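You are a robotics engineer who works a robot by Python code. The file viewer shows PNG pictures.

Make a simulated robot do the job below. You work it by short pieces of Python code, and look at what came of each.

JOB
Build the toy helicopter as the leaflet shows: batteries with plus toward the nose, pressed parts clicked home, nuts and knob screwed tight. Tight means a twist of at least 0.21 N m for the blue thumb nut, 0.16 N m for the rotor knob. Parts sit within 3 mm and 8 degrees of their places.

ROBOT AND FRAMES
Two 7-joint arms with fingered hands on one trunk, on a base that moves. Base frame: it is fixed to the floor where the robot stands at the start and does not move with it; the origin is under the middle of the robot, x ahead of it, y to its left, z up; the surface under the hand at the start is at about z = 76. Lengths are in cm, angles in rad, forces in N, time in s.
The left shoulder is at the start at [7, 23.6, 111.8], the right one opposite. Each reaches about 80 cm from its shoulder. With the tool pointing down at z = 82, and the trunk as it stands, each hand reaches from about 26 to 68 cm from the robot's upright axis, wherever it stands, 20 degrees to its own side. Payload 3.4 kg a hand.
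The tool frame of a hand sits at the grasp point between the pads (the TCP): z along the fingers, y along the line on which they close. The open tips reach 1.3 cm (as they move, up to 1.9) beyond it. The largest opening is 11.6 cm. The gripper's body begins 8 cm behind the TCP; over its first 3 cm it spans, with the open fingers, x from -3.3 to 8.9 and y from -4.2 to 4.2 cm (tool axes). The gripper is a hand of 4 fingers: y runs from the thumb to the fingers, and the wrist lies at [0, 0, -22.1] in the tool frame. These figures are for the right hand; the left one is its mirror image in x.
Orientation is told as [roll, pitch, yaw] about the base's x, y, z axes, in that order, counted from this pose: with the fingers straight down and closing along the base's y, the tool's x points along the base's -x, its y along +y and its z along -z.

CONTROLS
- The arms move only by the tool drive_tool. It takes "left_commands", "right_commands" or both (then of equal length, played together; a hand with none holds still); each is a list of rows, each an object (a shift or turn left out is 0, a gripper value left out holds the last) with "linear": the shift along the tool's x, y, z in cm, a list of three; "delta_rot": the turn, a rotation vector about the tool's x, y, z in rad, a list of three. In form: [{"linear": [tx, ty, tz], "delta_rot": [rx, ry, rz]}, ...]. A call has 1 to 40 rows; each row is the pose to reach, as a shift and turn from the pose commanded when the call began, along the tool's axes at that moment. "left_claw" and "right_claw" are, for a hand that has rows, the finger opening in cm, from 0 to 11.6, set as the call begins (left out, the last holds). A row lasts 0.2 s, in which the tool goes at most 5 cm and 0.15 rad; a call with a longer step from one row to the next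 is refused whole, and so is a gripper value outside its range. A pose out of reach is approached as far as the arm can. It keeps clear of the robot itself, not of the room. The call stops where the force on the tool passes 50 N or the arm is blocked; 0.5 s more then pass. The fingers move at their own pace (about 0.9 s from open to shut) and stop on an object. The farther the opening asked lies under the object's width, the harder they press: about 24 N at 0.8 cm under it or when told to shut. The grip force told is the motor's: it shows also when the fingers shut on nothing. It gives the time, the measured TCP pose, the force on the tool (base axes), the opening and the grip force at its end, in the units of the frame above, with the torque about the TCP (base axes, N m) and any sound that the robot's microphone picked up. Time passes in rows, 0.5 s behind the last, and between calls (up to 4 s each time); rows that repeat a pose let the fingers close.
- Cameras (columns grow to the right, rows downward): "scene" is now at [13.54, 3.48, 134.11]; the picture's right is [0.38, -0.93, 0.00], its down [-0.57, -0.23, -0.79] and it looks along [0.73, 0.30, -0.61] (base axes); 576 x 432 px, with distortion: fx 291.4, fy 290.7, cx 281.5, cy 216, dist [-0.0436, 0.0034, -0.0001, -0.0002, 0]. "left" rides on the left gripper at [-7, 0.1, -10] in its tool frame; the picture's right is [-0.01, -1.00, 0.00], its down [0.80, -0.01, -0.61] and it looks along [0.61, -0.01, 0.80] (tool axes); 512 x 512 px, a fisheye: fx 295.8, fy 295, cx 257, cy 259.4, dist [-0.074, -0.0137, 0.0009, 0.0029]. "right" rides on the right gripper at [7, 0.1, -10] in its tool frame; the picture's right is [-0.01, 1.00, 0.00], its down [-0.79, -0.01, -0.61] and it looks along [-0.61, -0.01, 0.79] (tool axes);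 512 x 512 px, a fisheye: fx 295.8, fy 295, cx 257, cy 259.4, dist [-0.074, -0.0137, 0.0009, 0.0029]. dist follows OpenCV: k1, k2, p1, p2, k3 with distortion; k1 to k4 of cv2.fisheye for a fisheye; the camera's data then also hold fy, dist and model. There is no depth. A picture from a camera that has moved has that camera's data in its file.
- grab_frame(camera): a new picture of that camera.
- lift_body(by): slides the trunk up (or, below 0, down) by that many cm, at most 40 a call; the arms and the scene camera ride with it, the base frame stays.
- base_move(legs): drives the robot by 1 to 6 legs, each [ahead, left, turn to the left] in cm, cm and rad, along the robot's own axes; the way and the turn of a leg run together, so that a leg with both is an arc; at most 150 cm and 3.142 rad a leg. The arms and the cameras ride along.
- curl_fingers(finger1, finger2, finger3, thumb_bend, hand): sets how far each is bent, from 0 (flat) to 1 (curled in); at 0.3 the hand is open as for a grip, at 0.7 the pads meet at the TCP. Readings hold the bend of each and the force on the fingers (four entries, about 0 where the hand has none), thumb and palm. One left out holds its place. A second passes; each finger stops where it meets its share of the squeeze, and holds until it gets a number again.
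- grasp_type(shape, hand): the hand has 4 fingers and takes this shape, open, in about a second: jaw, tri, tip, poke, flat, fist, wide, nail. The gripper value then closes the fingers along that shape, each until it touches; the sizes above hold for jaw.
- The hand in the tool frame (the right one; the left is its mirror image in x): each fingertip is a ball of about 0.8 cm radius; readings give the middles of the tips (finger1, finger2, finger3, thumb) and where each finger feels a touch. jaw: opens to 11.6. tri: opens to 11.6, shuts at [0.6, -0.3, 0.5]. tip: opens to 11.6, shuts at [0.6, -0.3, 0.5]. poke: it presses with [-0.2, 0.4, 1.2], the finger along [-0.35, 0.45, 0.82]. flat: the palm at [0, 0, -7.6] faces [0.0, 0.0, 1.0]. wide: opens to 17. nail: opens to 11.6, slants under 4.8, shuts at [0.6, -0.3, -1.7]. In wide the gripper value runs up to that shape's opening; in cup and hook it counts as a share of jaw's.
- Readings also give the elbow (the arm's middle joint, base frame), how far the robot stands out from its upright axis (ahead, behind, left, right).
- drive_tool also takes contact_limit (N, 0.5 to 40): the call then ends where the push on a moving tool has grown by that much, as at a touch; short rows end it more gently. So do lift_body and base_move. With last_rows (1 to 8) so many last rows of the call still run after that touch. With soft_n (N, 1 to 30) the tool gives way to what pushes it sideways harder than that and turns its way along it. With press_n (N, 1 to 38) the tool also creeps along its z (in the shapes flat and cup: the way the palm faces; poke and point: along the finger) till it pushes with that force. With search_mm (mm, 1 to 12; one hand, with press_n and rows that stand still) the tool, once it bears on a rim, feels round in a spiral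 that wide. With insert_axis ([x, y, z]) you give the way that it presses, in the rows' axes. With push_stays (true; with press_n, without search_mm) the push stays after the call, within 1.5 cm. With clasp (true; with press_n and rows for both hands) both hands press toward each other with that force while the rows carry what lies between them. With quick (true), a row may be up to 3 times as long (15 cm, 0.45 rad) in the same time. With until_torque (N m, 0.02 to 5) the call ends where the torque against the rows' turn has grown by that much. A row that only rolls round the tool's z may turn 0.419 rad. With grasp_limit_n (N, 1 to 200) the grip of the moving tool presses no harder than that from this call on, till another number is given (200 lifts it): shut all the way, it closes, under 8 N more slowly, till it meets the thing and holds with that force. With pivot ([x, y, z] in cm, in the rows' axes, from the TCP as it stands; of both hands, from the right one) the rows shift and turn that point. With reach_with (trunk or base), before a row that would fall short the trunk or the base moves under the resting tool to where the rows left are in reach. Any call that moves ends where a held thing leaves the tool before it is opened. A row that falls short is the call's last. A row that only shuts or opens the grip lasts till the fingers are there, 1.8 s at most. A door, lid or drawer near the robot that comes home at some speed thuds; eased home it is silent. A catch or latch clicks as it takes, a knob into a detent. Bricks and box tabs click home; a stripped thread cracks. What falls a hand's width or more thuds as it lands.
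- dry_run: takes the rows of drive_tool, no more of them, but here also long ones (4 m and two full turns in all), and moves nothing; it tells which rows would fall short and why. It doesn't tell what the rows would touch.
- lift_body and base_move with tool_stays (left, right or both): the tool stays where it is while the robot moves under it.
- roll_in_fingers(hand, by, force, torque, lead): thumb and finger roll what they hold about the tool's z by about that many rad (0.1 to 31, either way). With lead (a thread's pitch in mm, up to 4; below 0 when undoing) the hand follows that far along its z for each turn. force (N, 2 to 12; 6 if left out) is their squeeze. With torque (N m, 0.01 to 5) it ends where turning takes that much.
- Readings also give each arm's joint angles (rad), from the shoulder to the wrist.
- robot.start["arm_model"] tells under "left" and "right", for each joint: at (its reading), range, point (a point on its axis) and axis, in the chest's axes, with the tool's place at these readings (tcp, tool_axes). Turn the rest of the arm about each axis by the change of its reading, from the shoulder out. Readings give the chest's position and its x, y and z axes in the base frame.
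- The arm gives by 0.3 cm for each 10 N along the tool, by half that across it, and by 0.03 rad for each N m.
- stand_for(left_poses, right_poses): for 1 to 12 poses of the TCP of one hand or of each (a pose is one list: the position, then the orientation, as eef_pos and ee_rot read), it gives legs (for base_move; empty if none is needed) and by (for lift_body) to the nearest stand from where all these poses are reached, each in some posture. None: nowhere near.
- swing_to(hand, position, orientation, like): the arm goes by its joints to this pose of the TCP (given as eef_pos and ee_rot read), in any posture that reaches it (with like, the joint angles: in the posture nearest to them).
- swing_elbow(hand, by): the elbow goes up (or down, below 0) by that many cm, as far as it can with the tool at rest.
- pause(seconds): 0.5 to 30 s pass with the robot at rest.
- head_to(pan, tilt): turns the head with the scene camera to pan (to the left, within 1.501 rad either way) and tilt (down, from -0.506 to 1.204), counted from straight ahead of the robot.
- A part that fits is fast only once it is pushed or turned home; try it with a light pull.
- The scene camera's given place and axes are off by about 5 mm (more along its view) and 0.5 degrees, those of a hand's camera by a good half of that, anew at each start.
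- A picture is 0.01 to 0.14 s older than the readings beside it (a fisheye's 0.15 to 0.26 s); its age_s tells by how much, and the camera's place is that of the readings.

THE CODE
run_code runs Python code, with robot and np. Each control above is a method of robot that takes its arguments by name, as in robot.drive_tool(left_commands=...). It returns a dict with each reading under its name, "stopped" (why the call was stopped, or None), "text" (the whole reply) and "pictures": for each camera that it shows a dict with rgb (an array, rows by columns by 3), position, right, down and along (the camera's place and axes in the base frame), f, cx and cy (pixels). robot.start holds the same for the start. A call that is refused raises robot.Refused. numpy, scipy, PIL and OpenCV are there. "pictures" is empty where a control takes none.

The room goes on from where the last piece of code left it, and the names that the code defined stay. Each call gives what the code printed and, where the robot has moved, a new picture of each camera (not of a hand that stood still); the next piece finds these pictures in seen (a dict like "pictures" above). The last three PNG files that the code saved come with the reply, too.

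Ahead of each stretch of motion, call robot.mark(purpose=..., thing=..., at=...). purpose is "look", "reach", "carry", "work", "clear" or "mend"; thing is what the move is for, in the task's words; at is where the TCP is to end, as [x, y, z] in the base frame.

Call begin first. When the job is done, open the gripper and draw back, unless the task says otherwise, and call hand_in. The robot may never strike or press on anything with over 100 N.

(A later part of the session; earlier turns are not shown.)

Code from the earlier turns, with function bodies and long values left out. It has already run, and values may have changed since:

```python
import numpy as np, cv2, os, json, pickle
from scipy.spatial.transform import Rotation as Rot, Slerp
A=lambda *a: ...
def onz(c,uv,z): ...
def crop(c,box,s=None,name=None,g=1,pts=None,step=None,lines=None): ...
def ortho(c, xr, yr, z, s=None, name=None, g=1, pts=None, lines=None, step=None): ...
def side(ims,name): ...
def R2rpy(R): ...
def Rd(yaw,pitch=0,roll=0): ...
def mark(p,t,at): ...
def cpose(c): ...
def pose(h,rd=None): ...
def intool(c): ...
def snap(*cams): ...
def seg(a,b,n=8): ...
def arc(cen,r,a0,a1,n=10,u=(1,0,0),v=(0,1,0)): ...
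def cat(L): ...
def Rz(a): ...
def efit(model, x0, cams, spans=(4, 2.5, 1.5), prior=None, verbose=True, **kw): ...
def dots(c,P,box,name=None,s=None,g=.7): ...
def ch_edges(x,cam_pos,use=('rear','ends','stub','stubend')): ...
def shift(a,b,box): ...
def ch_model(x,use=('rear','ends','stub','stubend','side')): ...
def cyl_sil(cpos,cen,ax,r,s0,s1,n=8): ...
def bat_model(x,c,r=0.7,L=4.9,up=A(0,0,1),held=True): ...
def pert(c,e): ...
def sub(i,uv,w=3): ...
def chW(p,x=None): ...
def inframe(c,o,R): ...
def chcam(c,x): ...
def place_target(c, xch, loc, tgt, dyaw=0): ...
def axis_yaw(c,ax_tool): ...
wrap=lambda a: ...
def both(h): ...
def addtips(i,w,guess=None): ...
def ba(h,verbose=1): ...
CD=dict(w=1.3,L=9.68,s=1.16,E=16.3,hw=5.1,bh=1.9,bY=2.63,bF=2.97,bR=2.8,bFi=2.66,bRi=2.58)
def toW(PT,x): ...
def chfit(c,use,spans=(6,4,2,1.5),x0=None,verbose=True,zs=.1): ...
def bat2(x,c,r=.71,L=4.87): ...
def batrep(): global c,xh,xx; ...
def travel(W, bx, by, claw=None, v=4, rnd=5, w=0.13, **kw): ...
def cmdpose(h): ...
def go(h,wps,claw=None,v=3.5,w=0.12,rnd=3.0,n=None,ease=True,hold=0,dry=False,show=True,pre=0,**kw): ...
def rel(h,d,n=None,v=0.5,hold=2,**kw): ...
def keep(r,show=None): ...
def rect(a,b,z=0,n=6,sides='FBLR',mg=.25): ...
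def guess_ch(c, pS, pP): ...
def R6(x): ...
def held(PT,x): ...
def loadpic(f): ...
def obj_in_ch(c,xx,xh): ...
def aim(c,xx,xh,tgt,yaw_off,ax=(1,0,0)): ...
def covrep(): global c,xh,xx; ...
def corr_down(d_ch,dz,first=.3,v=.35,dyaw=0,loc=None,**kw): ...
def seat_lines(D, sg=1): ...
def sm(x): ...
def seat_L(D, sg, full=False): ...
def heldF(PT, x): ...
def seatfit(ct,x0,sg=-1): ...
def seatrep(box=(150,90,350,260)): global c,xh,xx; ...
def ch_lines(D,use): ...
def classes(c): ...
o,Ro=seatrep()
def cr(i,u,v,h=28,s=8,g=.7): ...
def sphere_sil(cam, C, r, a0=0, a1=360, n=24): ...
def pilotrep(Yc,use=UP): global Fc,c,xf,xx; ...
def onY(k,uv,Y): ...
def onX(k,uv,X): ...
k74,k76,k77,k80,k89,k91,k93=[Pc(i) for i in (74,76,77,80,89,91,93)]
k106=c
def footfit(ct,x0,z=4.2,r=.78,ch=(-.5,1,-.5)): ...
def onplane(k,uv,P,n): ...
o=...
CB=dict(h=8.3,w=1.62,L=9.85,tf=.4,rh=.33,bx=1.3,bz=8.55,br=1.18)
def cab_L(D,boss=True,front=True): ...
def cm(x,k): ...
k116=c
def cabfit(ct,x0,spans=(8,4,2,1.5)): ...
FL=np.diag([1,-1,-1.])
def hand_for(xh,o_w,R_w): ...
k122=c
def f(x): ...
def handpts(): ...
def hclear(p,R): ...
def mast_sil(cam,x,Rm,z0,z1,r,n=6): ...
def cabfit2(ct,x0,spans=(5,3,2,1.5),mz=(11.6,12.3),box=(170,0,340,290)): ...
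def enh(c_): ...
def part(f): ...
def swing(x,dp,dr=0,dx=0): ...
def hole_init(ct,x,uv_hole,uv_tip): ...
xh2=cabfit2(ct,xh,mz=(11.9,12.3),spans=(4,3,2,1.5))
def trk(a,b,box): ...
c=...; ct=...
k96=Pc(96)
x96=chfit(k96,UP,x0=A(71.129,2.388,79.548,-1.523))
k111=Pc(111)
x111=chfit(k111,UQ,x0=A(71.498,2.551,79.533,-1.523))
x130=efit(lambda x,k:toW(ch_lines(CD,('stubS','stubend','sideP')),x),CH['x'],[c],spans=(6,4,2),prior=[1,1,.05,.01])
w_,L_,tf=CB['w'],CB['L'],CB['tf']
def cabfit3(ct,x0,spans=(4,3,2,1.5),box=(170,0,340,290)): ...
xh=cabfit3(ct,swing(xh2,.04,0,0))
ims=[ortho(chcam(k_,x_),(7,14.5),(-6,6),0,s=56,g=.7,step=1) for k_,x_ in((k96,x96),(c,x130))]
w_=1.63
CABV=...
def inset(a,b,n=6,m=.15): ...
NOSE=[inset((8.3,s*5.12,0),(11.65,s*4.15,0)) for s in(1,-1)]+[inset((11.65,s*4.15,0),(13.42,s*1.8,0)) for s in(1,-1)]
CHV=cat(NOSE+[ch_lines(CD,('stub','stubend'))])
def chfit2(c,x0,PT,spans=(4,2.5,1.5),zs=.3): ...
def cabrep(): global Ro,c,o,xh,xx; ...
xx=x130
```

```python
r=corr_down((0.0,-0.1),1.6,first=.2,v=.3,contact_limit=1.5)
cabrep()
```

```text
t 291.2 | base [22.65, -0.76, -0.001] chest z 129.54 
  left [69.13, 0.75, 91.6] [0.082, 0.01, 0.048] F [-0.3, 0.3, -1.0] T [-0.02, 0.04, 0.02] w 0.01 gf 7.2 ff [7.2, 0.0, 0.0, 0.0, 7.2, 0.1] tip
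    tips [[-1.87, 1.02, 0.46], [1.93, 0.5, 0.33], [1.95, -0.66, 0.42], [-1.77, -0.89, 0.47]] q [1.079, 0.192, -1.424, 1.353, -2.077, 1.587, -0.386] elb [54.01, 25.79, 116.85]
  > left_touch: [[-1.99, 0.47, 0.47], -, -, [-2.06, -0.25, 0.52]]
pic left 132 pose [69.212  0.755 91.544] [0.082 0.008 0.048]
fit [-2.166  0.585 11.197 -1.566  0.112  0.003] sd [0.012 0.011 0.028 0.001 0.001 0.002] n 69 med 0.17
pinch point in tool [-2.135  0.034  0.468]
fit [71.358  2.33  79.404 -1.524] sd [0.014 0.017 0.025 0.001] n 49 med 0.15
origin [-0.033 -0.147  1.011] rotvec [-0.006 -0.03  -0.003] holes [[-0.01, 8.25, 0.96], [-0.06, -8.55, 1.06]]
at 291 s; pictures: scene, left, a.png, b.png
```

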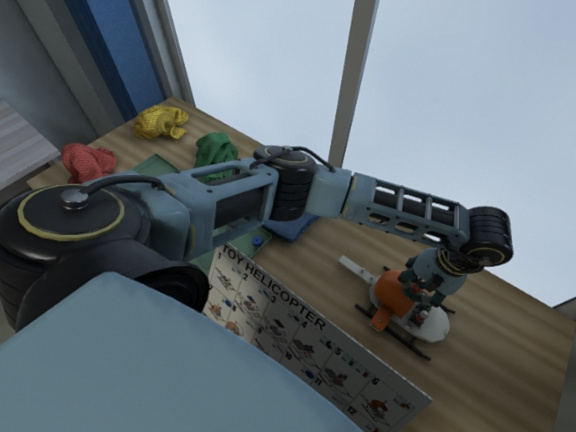

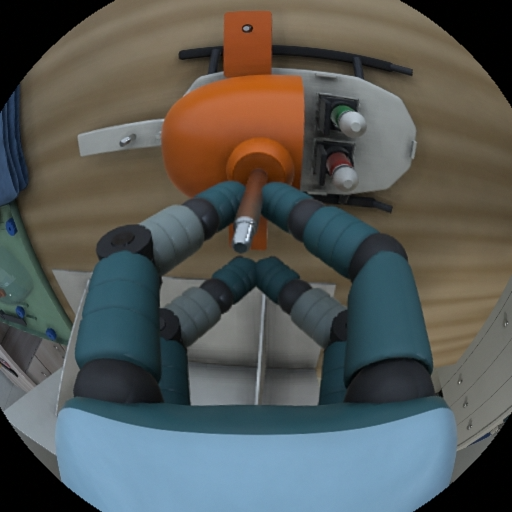

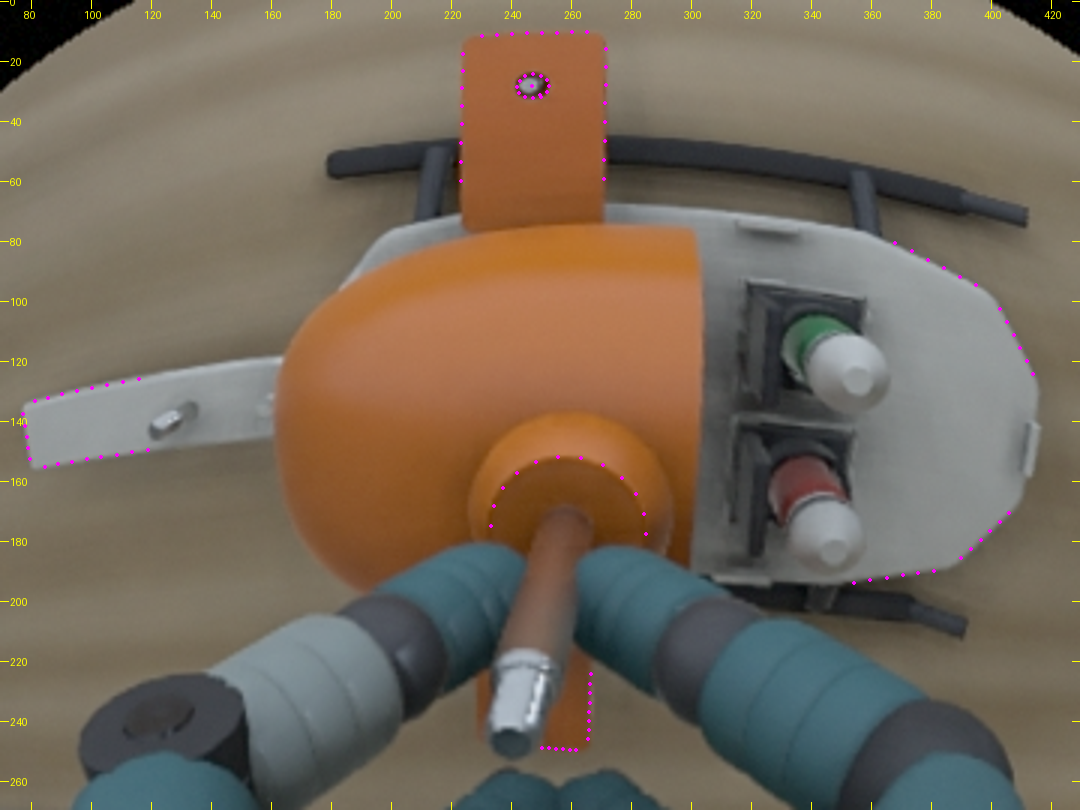

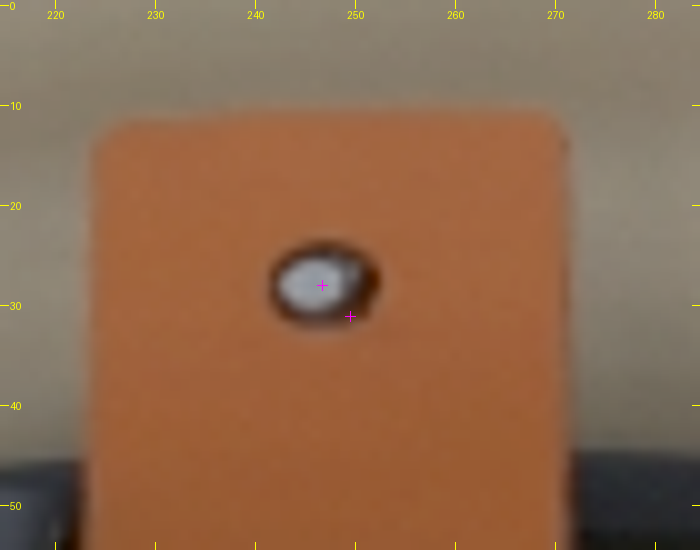

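```python
p,Rr=pose('left'); fw=Rz(xx[3])@A(1,0,0)
r=go('left',[(p+A(0,0,-.8),Rr),(p+A(0,0,-1.3)+.25*fw,Rr),(p+A(0,0,-1.8)+.3*fw,Rr)],v=.3,rnd=0,ease=False,hold=1,contact_limit=3.5)
cabrep()
s=snap('scene'); crop(s,(350,255,460,350),name='c.png',g=.7)
```

```text
t 292.6 | base [22.65, -0.76, -0.001] chest z 129.54 | STOP: stopped in row 4 (left hand): the force on the tool changed by as much as was asked; the commanded pose now li
  left [69.04, 0.87, 91.07] [0.077, 0.007, 0.046] F [-0.5, -0.4, 1.0] T [-0.02, -0.01, 0.01] w 0.03 gf 7.1 ff [8.0, 0.0, 0.0, 0.0, 8.3, 0.0] tip
    tips [[-1.9, 0.89, 0.52], [1.93, 0.5, 0.33], [1.95, -0.66, 0.42], [-1.77, -0.89, 0.47]] q [1.072, 0.192, -1.429, 1.347, -2.082, 1.574, -0.386] elb [53.88, 25.81, 116.91]
  > left_touch: [[-1.94, 0.43, 0.39], -, -, [-1.98, -0.41, 0.56]]
pic left 133 pose [69.159  0.805 91.021] [0.081 0.004 0.046]
fit [-2.153  0.73  11.086 -1.569  0.096 -0.002] sd [0.016 0.011 0.037 0.001 0.001 0.002] n 71 med 0.2
pinch point in tool [-2.178  0.005  0.367]
fit [71.408  2.421 79.534 -1.526] sd [0.014 0.017 0.025 0.001] n 49 med 0.15
origin [-0.11  -0.211  0.488] rotvec [-0.007 -0.015 -0.001] holes [[-0.11, 8.19, 0.43], [-0.11, -8.61, 0.54]]
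pic scene 134
at 293 s; pictures: scene, left, a.png, b.png, c.png
```

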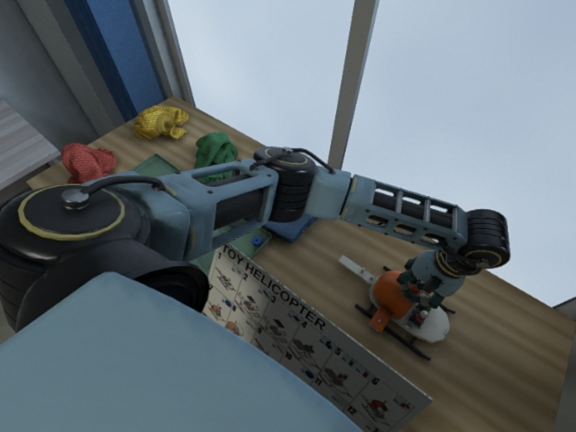

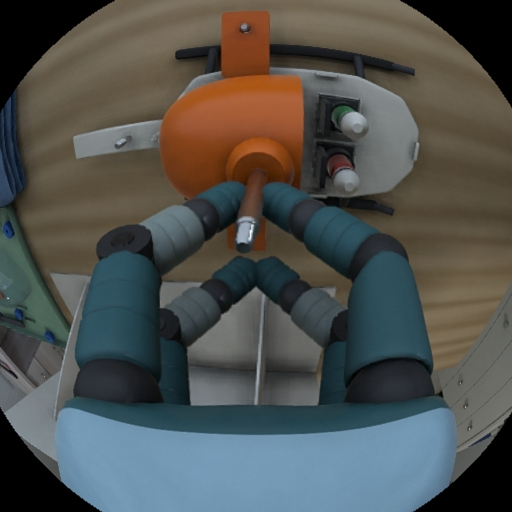

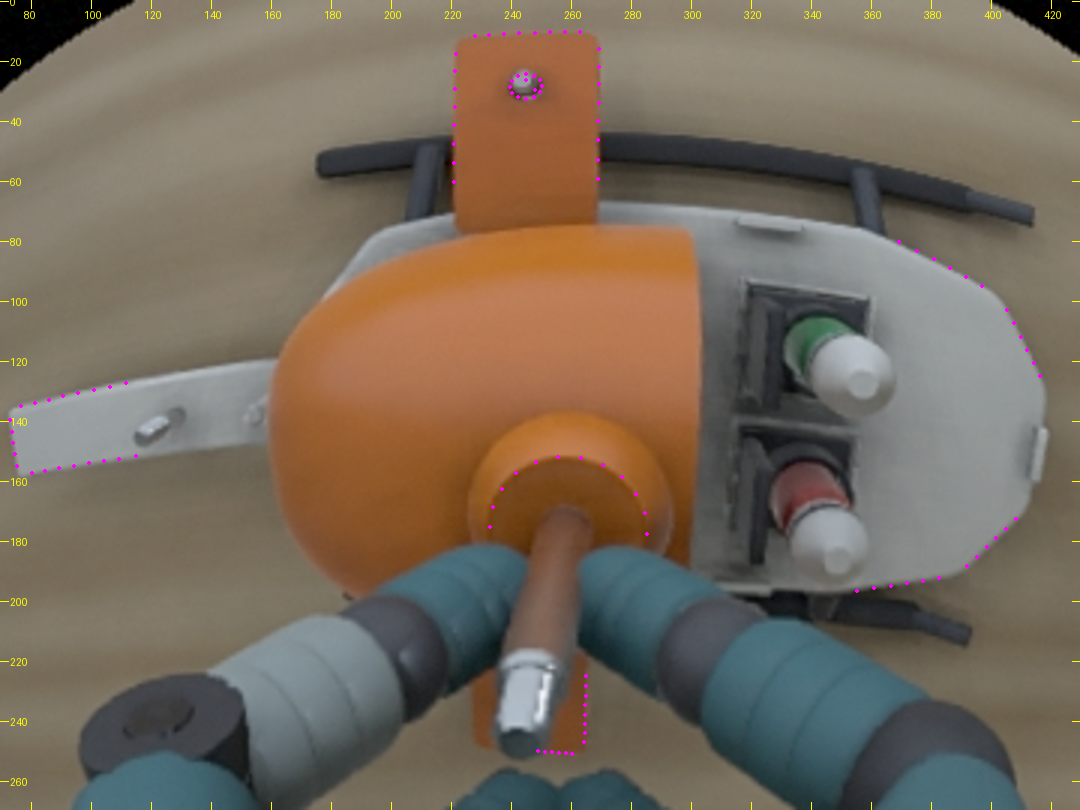

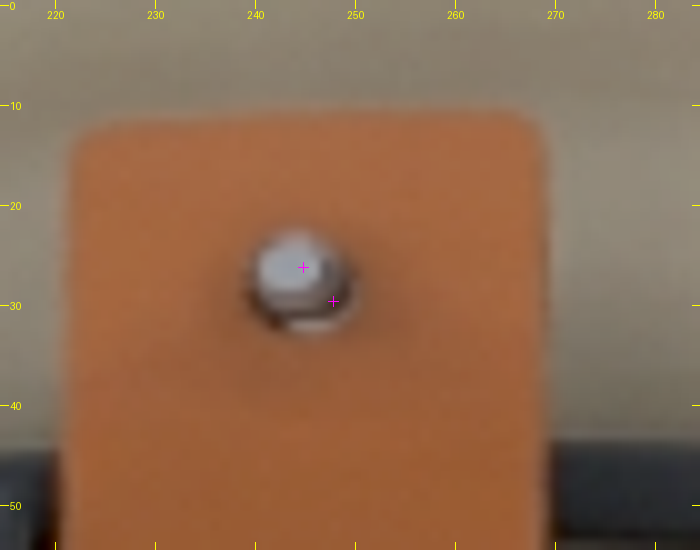

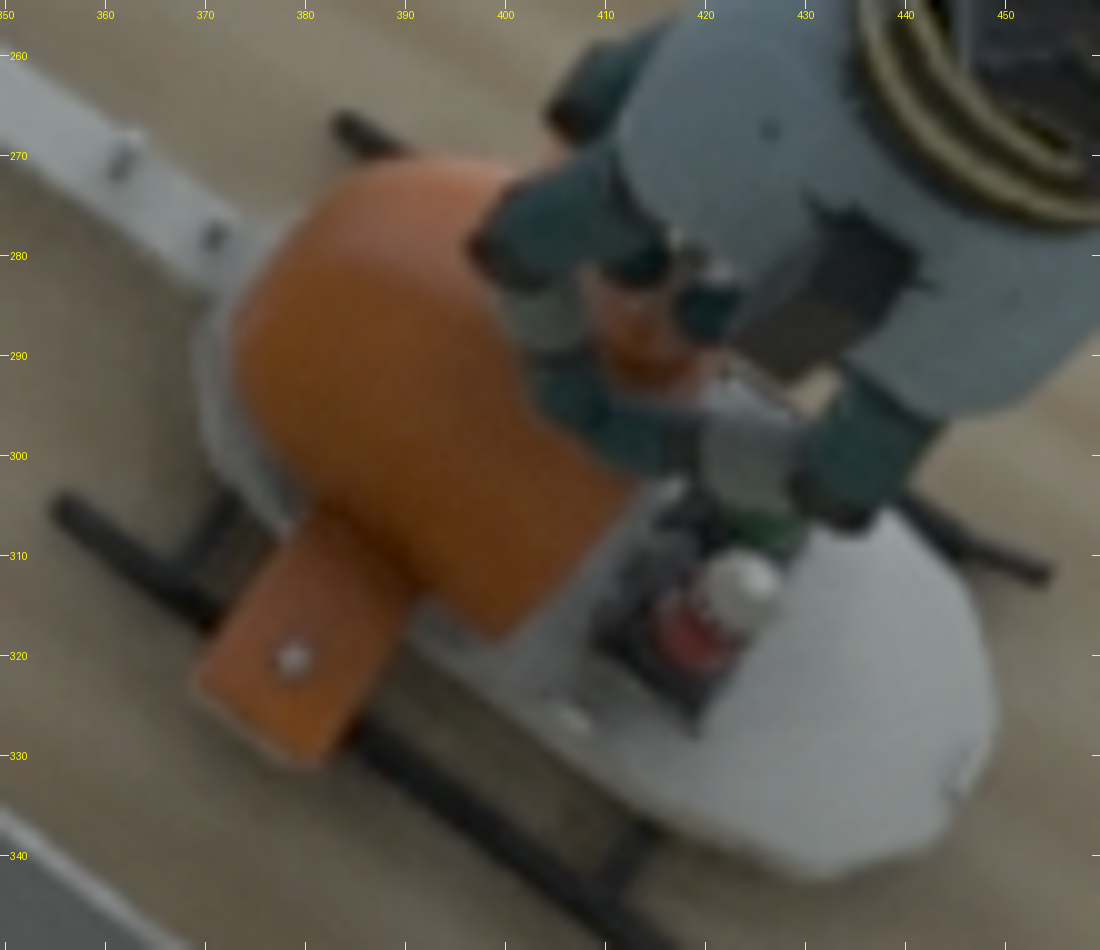

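```python
mark('work','cabin',pose('left')[0]-A(0,0,.5))
r=rel('left',Rz(xx[3])@A(.15,.08,0),n=1,hold=5,press_n=7,grasp_limit_n=10)
cabrep()
s=snap('scene'); crop(s,(350,255,460,350),name='c.png',g=.7)
```

```text
t 293.9 | base [22.64, -0.76, -0.001] chest z 129.41 
  left [68.94, 0.7, 90.71] [0.077, 0.007, 0.046] F [-2.5, -2.1, 4.0] T [0.0, -0.01, -0.02] w 0.02 gf 10.0 ff [11.0, 0.0, 0.0, 0.0, 11.8, 0.0] tip
    tips [[-1.9, 0.89, 0.52], [1.93, 0.5, 0.33], [1.94, -0.54, 0.42], [-1.77, -0.89, 0.47]] q [1.068, 0.187, -1.435, 1.337, -2.086, 1.566, -0.389] elb [53.93, 25.35, 116.6]
  > left_mean force: [-1.94, -0.45, 2.34]
  > left_touch: [[-1.97, 0.42, 0.43], -, -, [-1.87, -0.45, 0.5]]
pic left 135 pose [69.07   0.765 90.774] [0.081 0.006 0.047]
fit [-2.349  0.796 11.032 -1.573  0.088  0.019] sd [0.013 0.011 0.032 0.001 0.001 0.002] n 65 med 0.2
pinch point in tool [-2.148 -0.018  0.321]
fit [71.339  2.406 79.542 -1.526] sd [0.015 0.017 0.025 0.001] n 49 med 0.2
origin [-0.155 -0.058  0.288] rotvec [ 0.013 -0.007  0.004] holes [[-0.19, 8.34, 0.4], [-0.12, -8.46, 0.17]]
pic scene 136
at 294 s; pictures: scene, left, a.png, b.png, c.png
```

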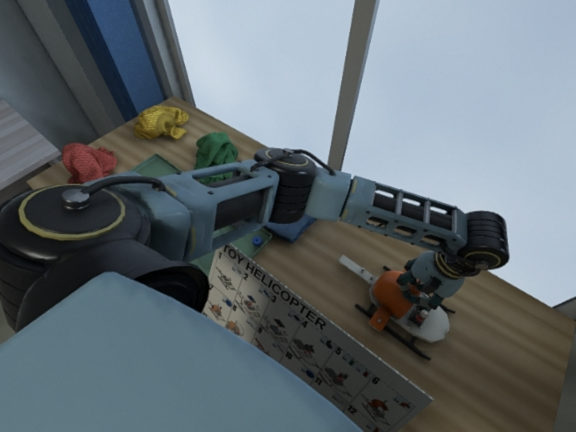

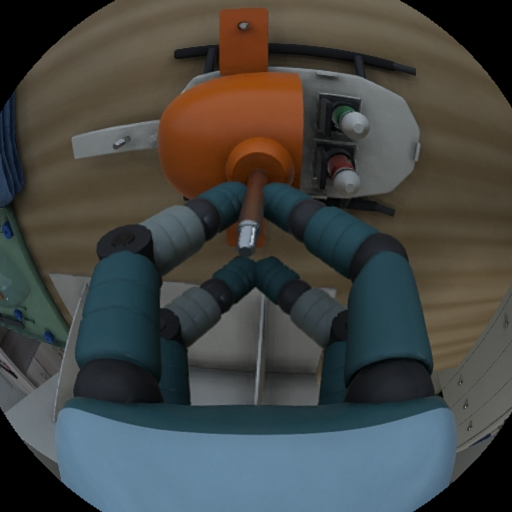

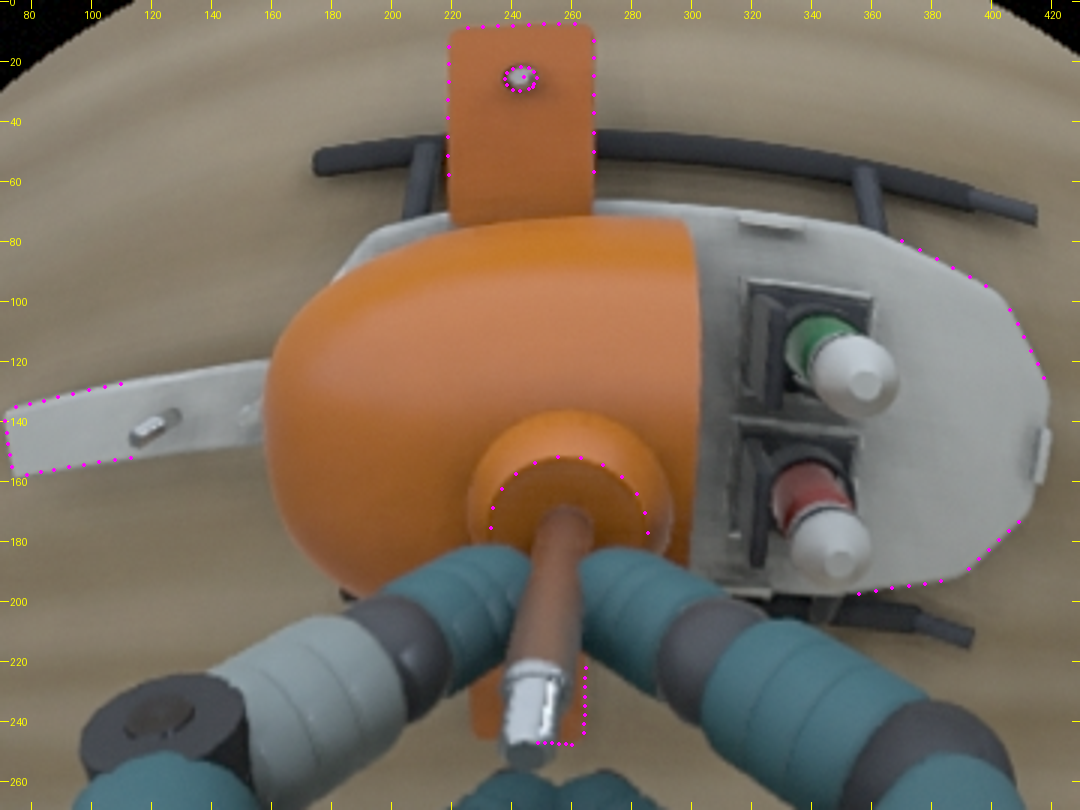

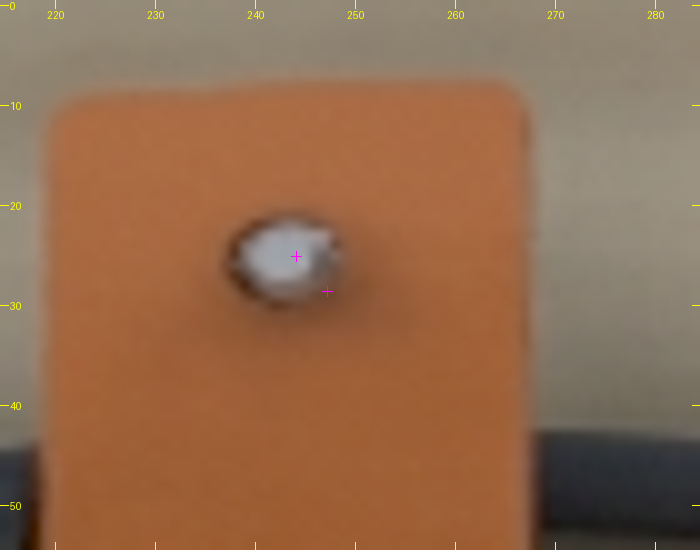

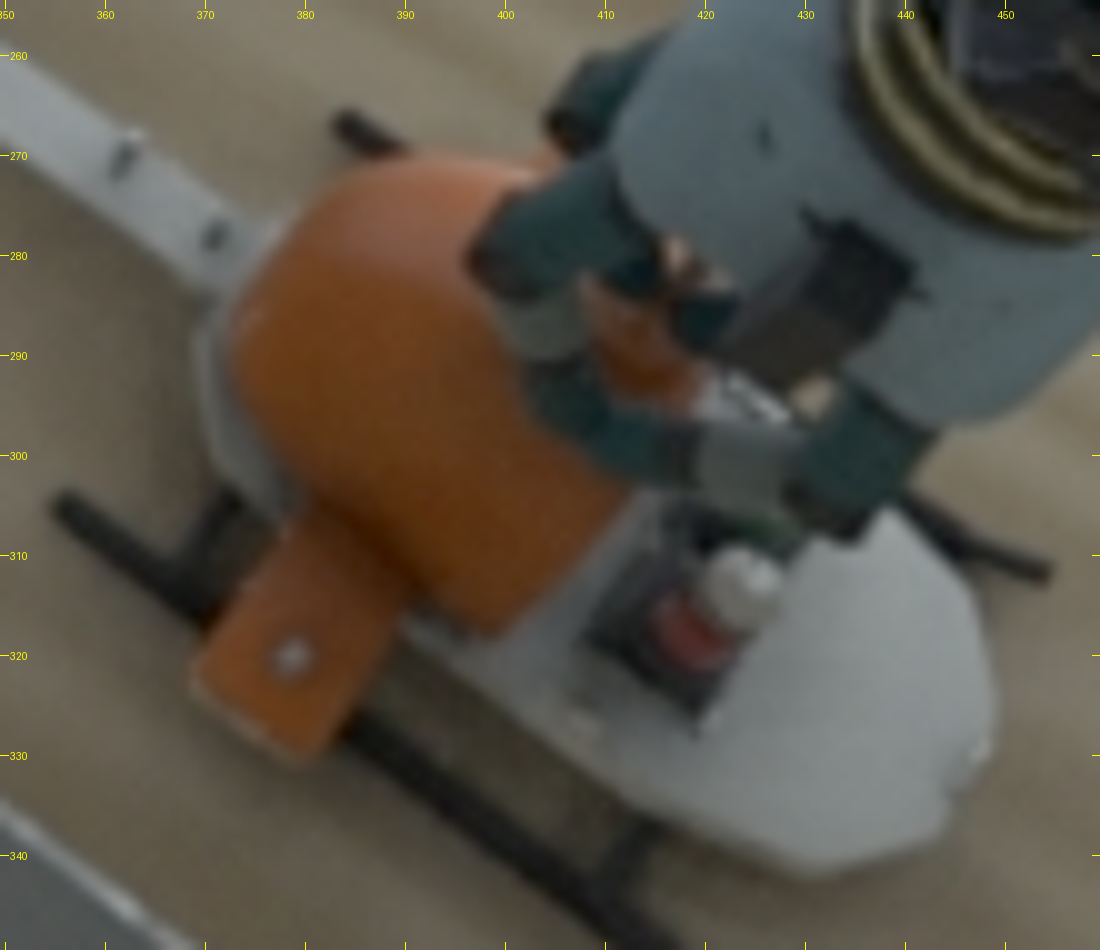

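```python
cr_=snap('right'); crop(cr_,(345,55,490,190),name='a.png',g=.7)
s=snap('scene')
# overlay: flange outline at heights 0 and 0.6 in the scene picture
xs_=efit(lambda x,k:toW(cat([NOSE[1],NOSE[2],NOSE[3],ch_lines(CD,('stubP','stubend','stub0P'))]),x),xx,[s],spans=(3,2,1.5),prior=[1,1,.02,.05])
sc=.977
def flo(h): return chW(A([(-1.63,-5,.4),(-1.63,-10.12,.4),(1.63,-10.12,.4),(1.63,-5,.4)])*sc+A(0,0,h),xs_)
crop(s,(360,295,415,340),name='b.png',g=.7,lines=[flo(0),flo(1)],pts=chW([(0,-8.3,1.8),(3.5,-4.6,0),(3.5,-4.6,1)],xs_))
```

```text
pic right 137 pose [ 73.669 -26.253 113.959] [-0.003 -0.001  0.004]
pic scene 136
fit [71.209  1.144 79.545 -1.539] sd [0.037 0.046 0.021 0.003] n 37 med 0.11
at 294 s; pictures: a.png, b.png
```

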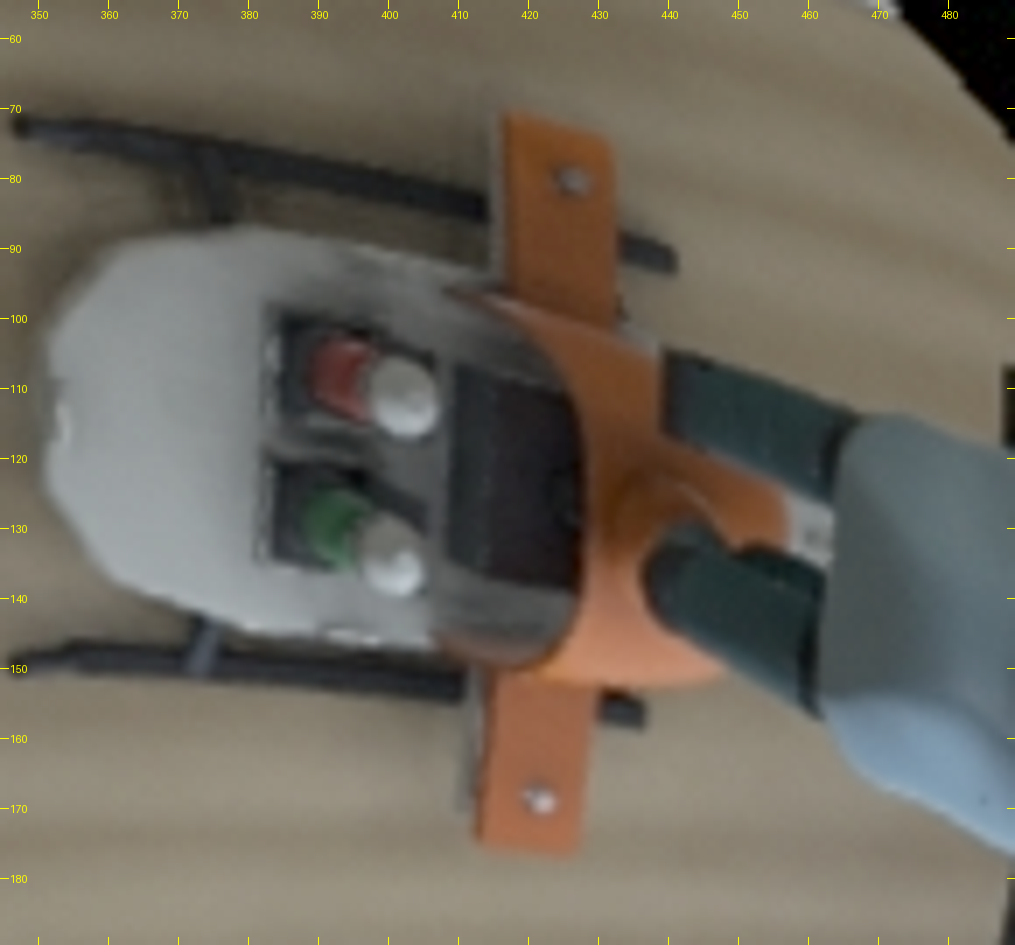

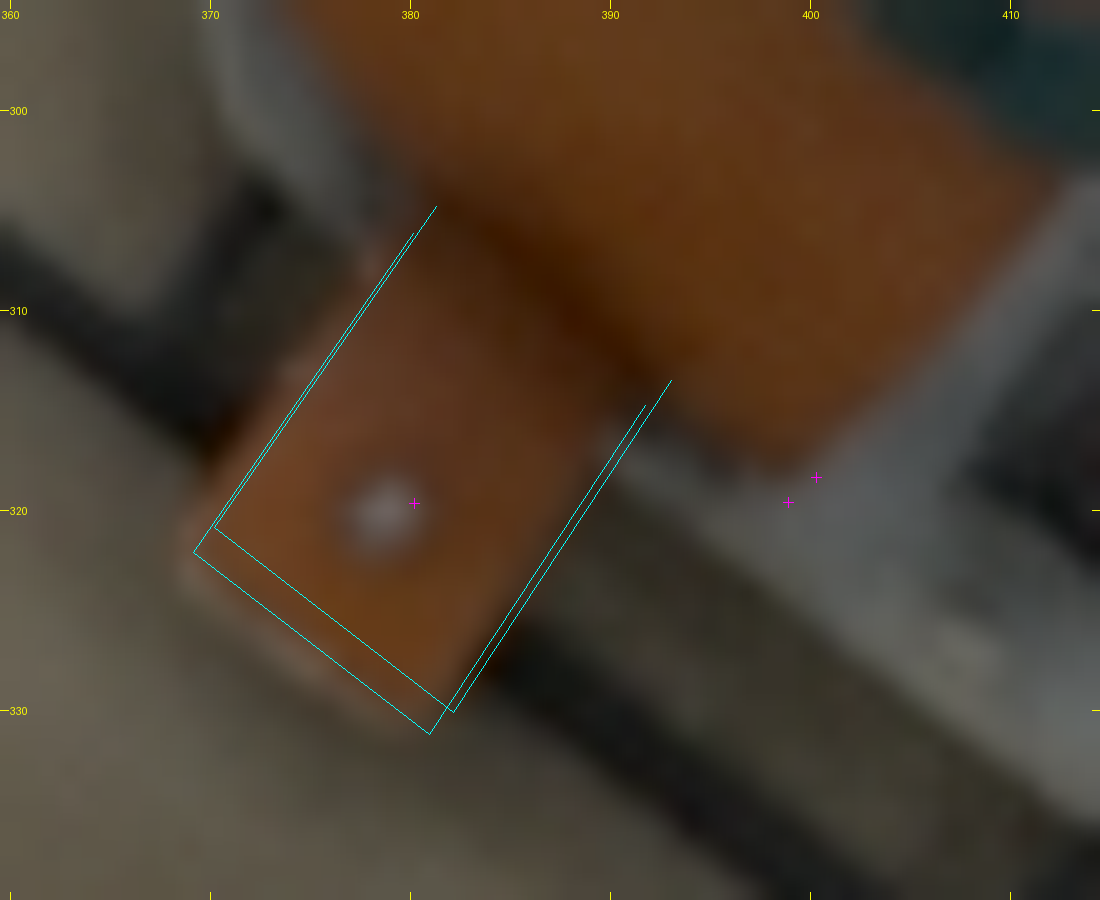

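```python
p,Rr=cmdpose('left'); loc=A(-2.05,0,.45); Rn=Rd(R2rpy(Rr)[2]); P=p+Rr@loc
r=go('left',[(P-Rn@loc+A(-.03,-.08,0),Rn)],n=3,ease=False,hold=5,press_n=14,grasp_limit_n=12)
c=snap('left'); crop(c,(70,0,430,270),name='b.png',g=.7,s=3)
cr_=snap('right'); crop(cr_,(345,55,490,190),name='a.png',g=.7)
```

```text
t 296.0 | base [22.65, -0.76, -0.001] chest z 129.46 
  left [69.01, 0.51, 90.46] [0.001, -0.004, 0.044] F [-3.9, -0.9, 12.2] T [0.01, -0.25, -0.04] w 0.23 gf 11.6 ff [14.4, 0.0, 0.0, 0.0, 15.7, 0.0] tip
    tips [[-1.9, 0.71, 0.36], [1.93, 0.5, 0.33], [1.9, -0.57, 0.26], [-1.85, -0.92, 0.38]] q [1.042, 0.243, -1.414, 1.391, -2.084, 1.497, -0.401] elb [53.6, 27.13, 116.38]
  > left_mean force: [-4.64, -1.55, 11.61]
  > left_touch: [[-1.96, 0.34, 0.41], -, -, [-1.96, -0.42, 0.38]]
pic left 138 pose [69.184  0.527 90.344] [ 0.002 -0.007  0.045]
pic right 139 pose [ 73.625 -26.261 113.973] [-0.003 -0.002  0.004]
at 296 s; pictures: scene, left, b.png, a.png
```

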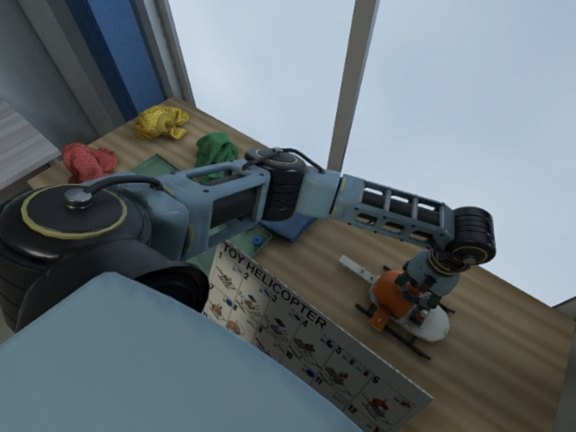

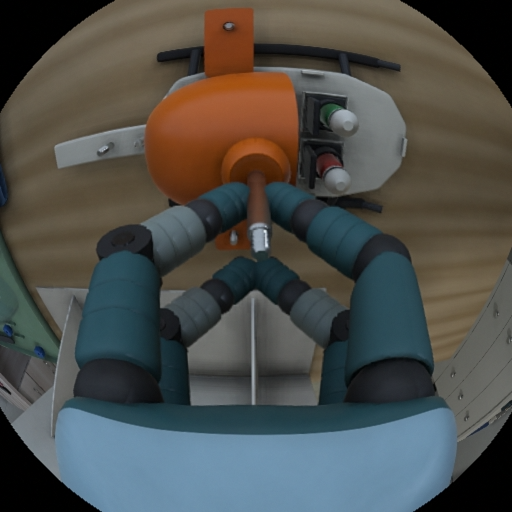

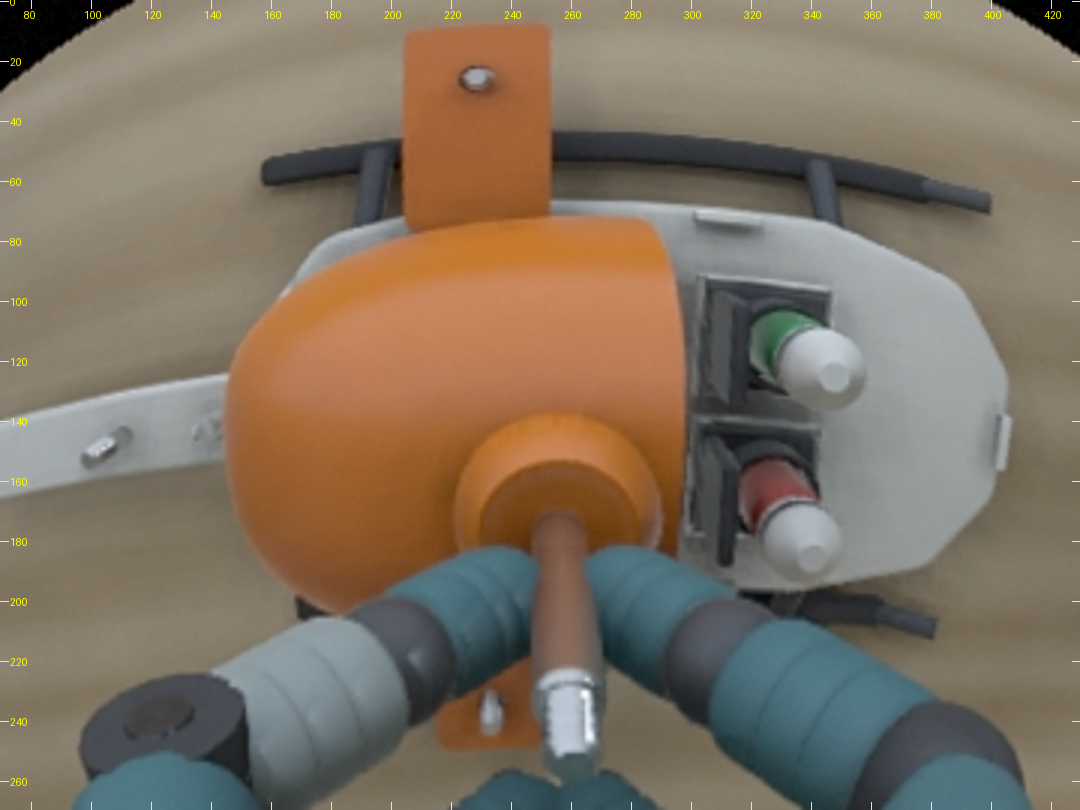

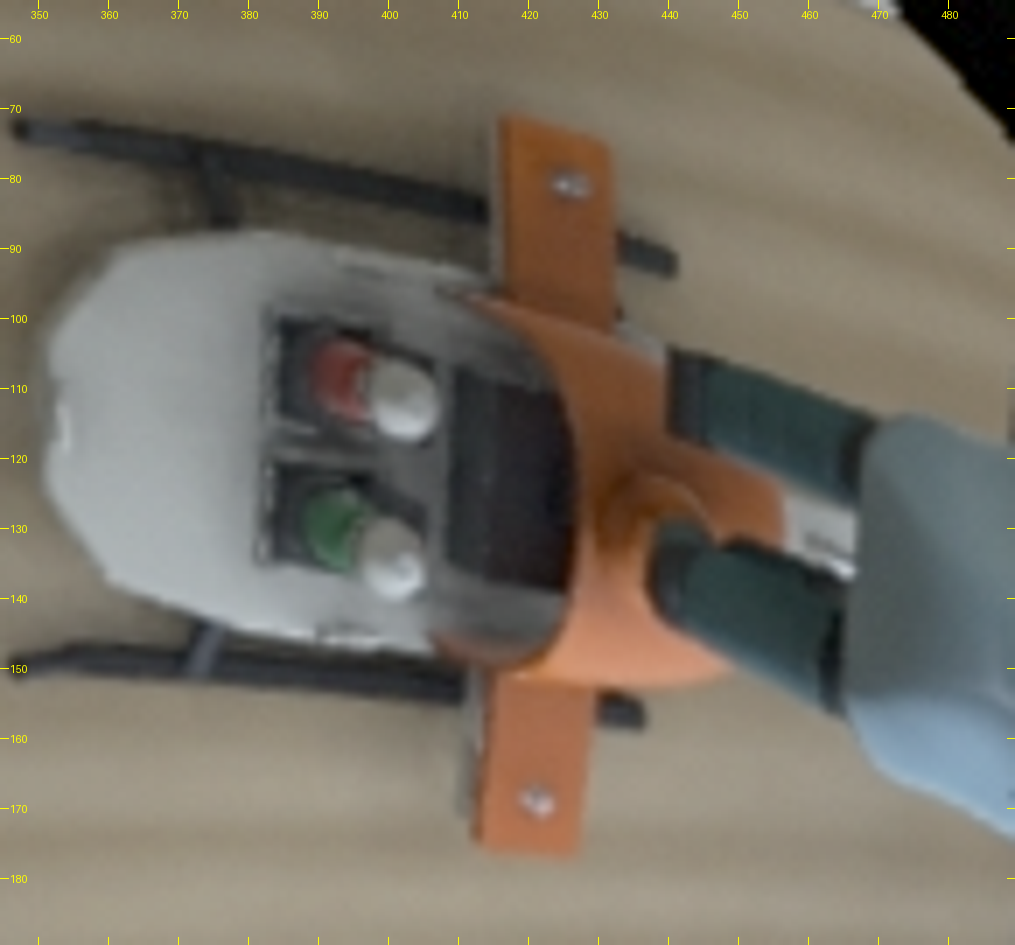

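```python
k138=c
ims=[crop(k74,(135,305,215,375),s=8,g=.55),crop(k74,(300,305,380,375),s=8,g=.55)]; side(ims,'a.png')
ims=[crop(k106,(140,240,235,320),s=7,g=.55),crop(k122,(235,90,330,170),s=7,g=.55)]; side(ims,'b.png')
ims=[crop(k116,(110,110,205,205),s=7,g=.6),crop(k116,(305,110,400,205),s=7,g=.6)]; side(ims,'c.png')
```

```text
at 296 s; pictures: a.png, b.png, c.png
```

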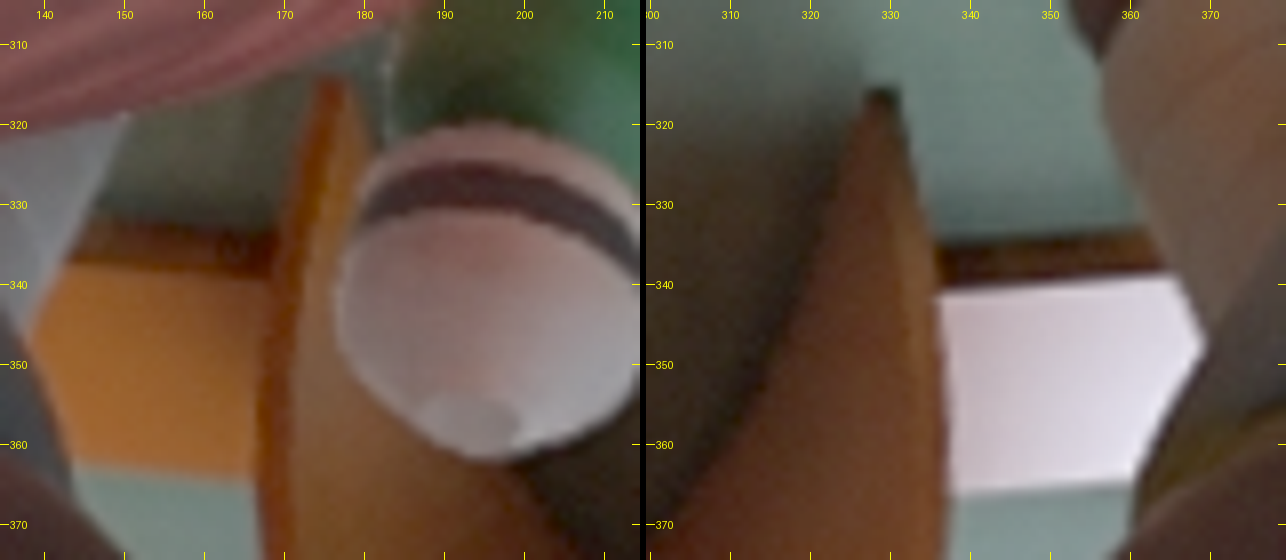

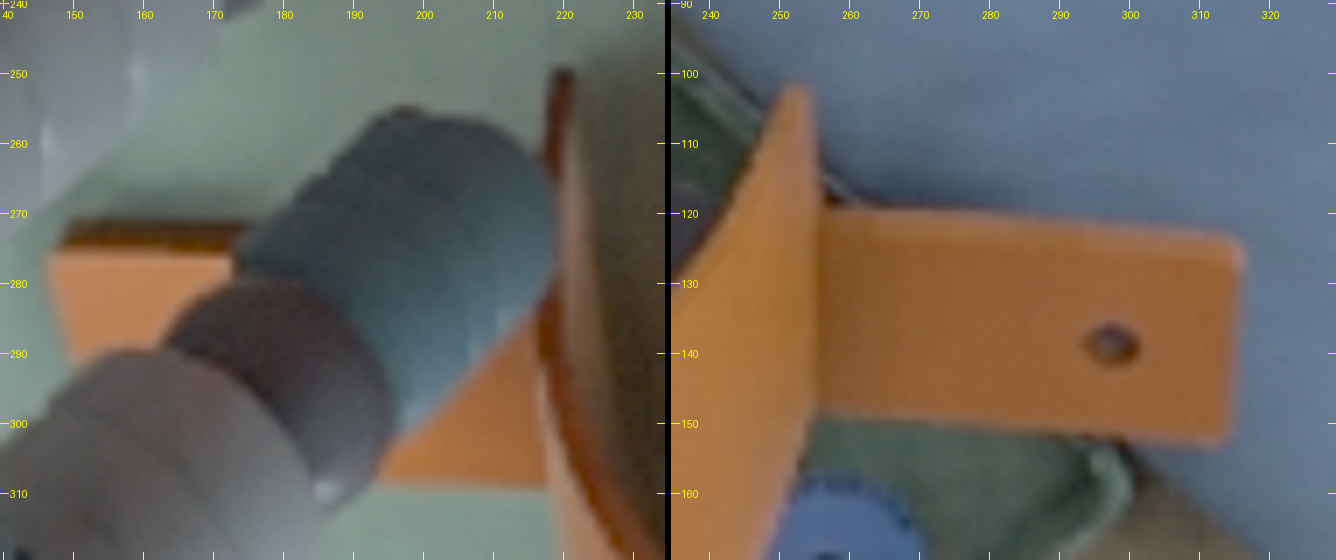

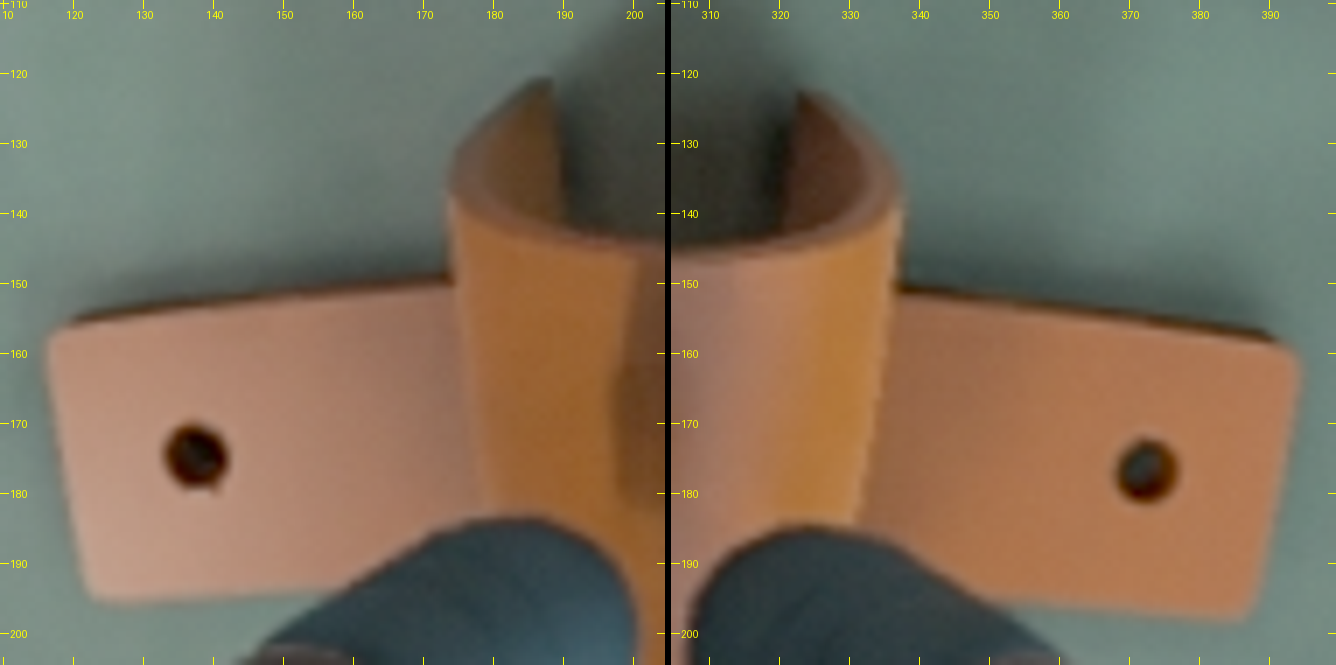

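```python
XC116=A(43.051,83.596,76.3,1.649); a=chcam(k116,XC116)
cL=onz(a,[(187.5,120.7),(323.3,122.3)],0); print('corners',cL)
for h in (.4,.7,1.0):
    fe=onz(a,[(160,151.8),(350,153),(150,194),(360,196.3)],h); print(h,'front/rear top edges X',fe[:,0].round(2),'corner-front',(cL[:,0].mean()-fe[:2,0].mean()).round(2))
b=chcam(k74,A(43.0,83.9,76.3,1.655)); cb=onz(b,[(176,314),(329,315.3)],0); print('74 corners',cb)
for h in (.4,.7,1.0):
    fe=onz(b,[(160,339),(345,340.5),(155,363.7),(345,366)],h); print(h,'front/rear top edges X',fe[:,0].round(2),'corner-front',(cb[:,0].mean()-fe[:2,0].mean()).round(2),'bottom edge at z0',onz(b,[(160,333.3),(345,334.8)],0)[:,0].round(2))
xx=chfit2(k138,xx,CHV); k=chcam(k138,xx)
crop(k138,(210,215,260,255),name='a.png',g=.7,pts=chW([(0,-8.3,z) for z in (0,.5,1,1.5,2)],xx))
k=chcam(k96,x96); print('port stud in 96: base',onz(k,[(339,281)],0),'tip',onY(k,(343.5,295),8.3)); 
side([crop(k96,(325,268,360,303),s=16,g=.7,pts=chW([(0,8.3,z) for z in (0,.5,1,1.5,2)],x96)),crop(k111,(120,100,155,135),s=16,g=.7,pts=chW([(0,8.3,z) for z in (0,.5,1,1.5,2)],x111))],'b.png')
```

```text
corners [[ 3.694  4.514  0.   ]
 [ 3.672 -4.453  0.   ]]
0.4 front/rear top edges X [ 1.68  1.72 -1.55 -1.58] corner-front 1.98
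0.7 front/rear top edges X [ 1.77  1.8  -1.41 -1.44] corner-front 1.9
1.0 front/rear top edges X [ 1.85  1.89 -1.27 -1.31] corner-front 1.81
74 corners [[ 3.195  4.655  0.   ]
 [ 3.131 -4.772  0.   ]]
0.4 front/rear top edges X [ 0.96  0.89 -2.46 -2.57] corner-front 2.23 bottom edge at z0 [1.09 1.02]
0.7 front/rear top edges X [ 1.37  1.31 -1.96 -2.07] corner-front 1.82 bottom edge at z0 [1.09 1.02]
1.0 front/rear top edges X [ 1.78  1.72 -1.46 -1.56] corner-front 1.41 bottom edge at z0 [1.09 1.02]
fit [71.553  2.291 79.44  -1.525] sd [0.015 0.017 0.024 0.001] n 49 med 0.25
port stud in 96: base [[-0.088  8.469  0.   ]] tip [-0.042  8.3    1.795]
at 296 s; pictures: a.png, b.png
```

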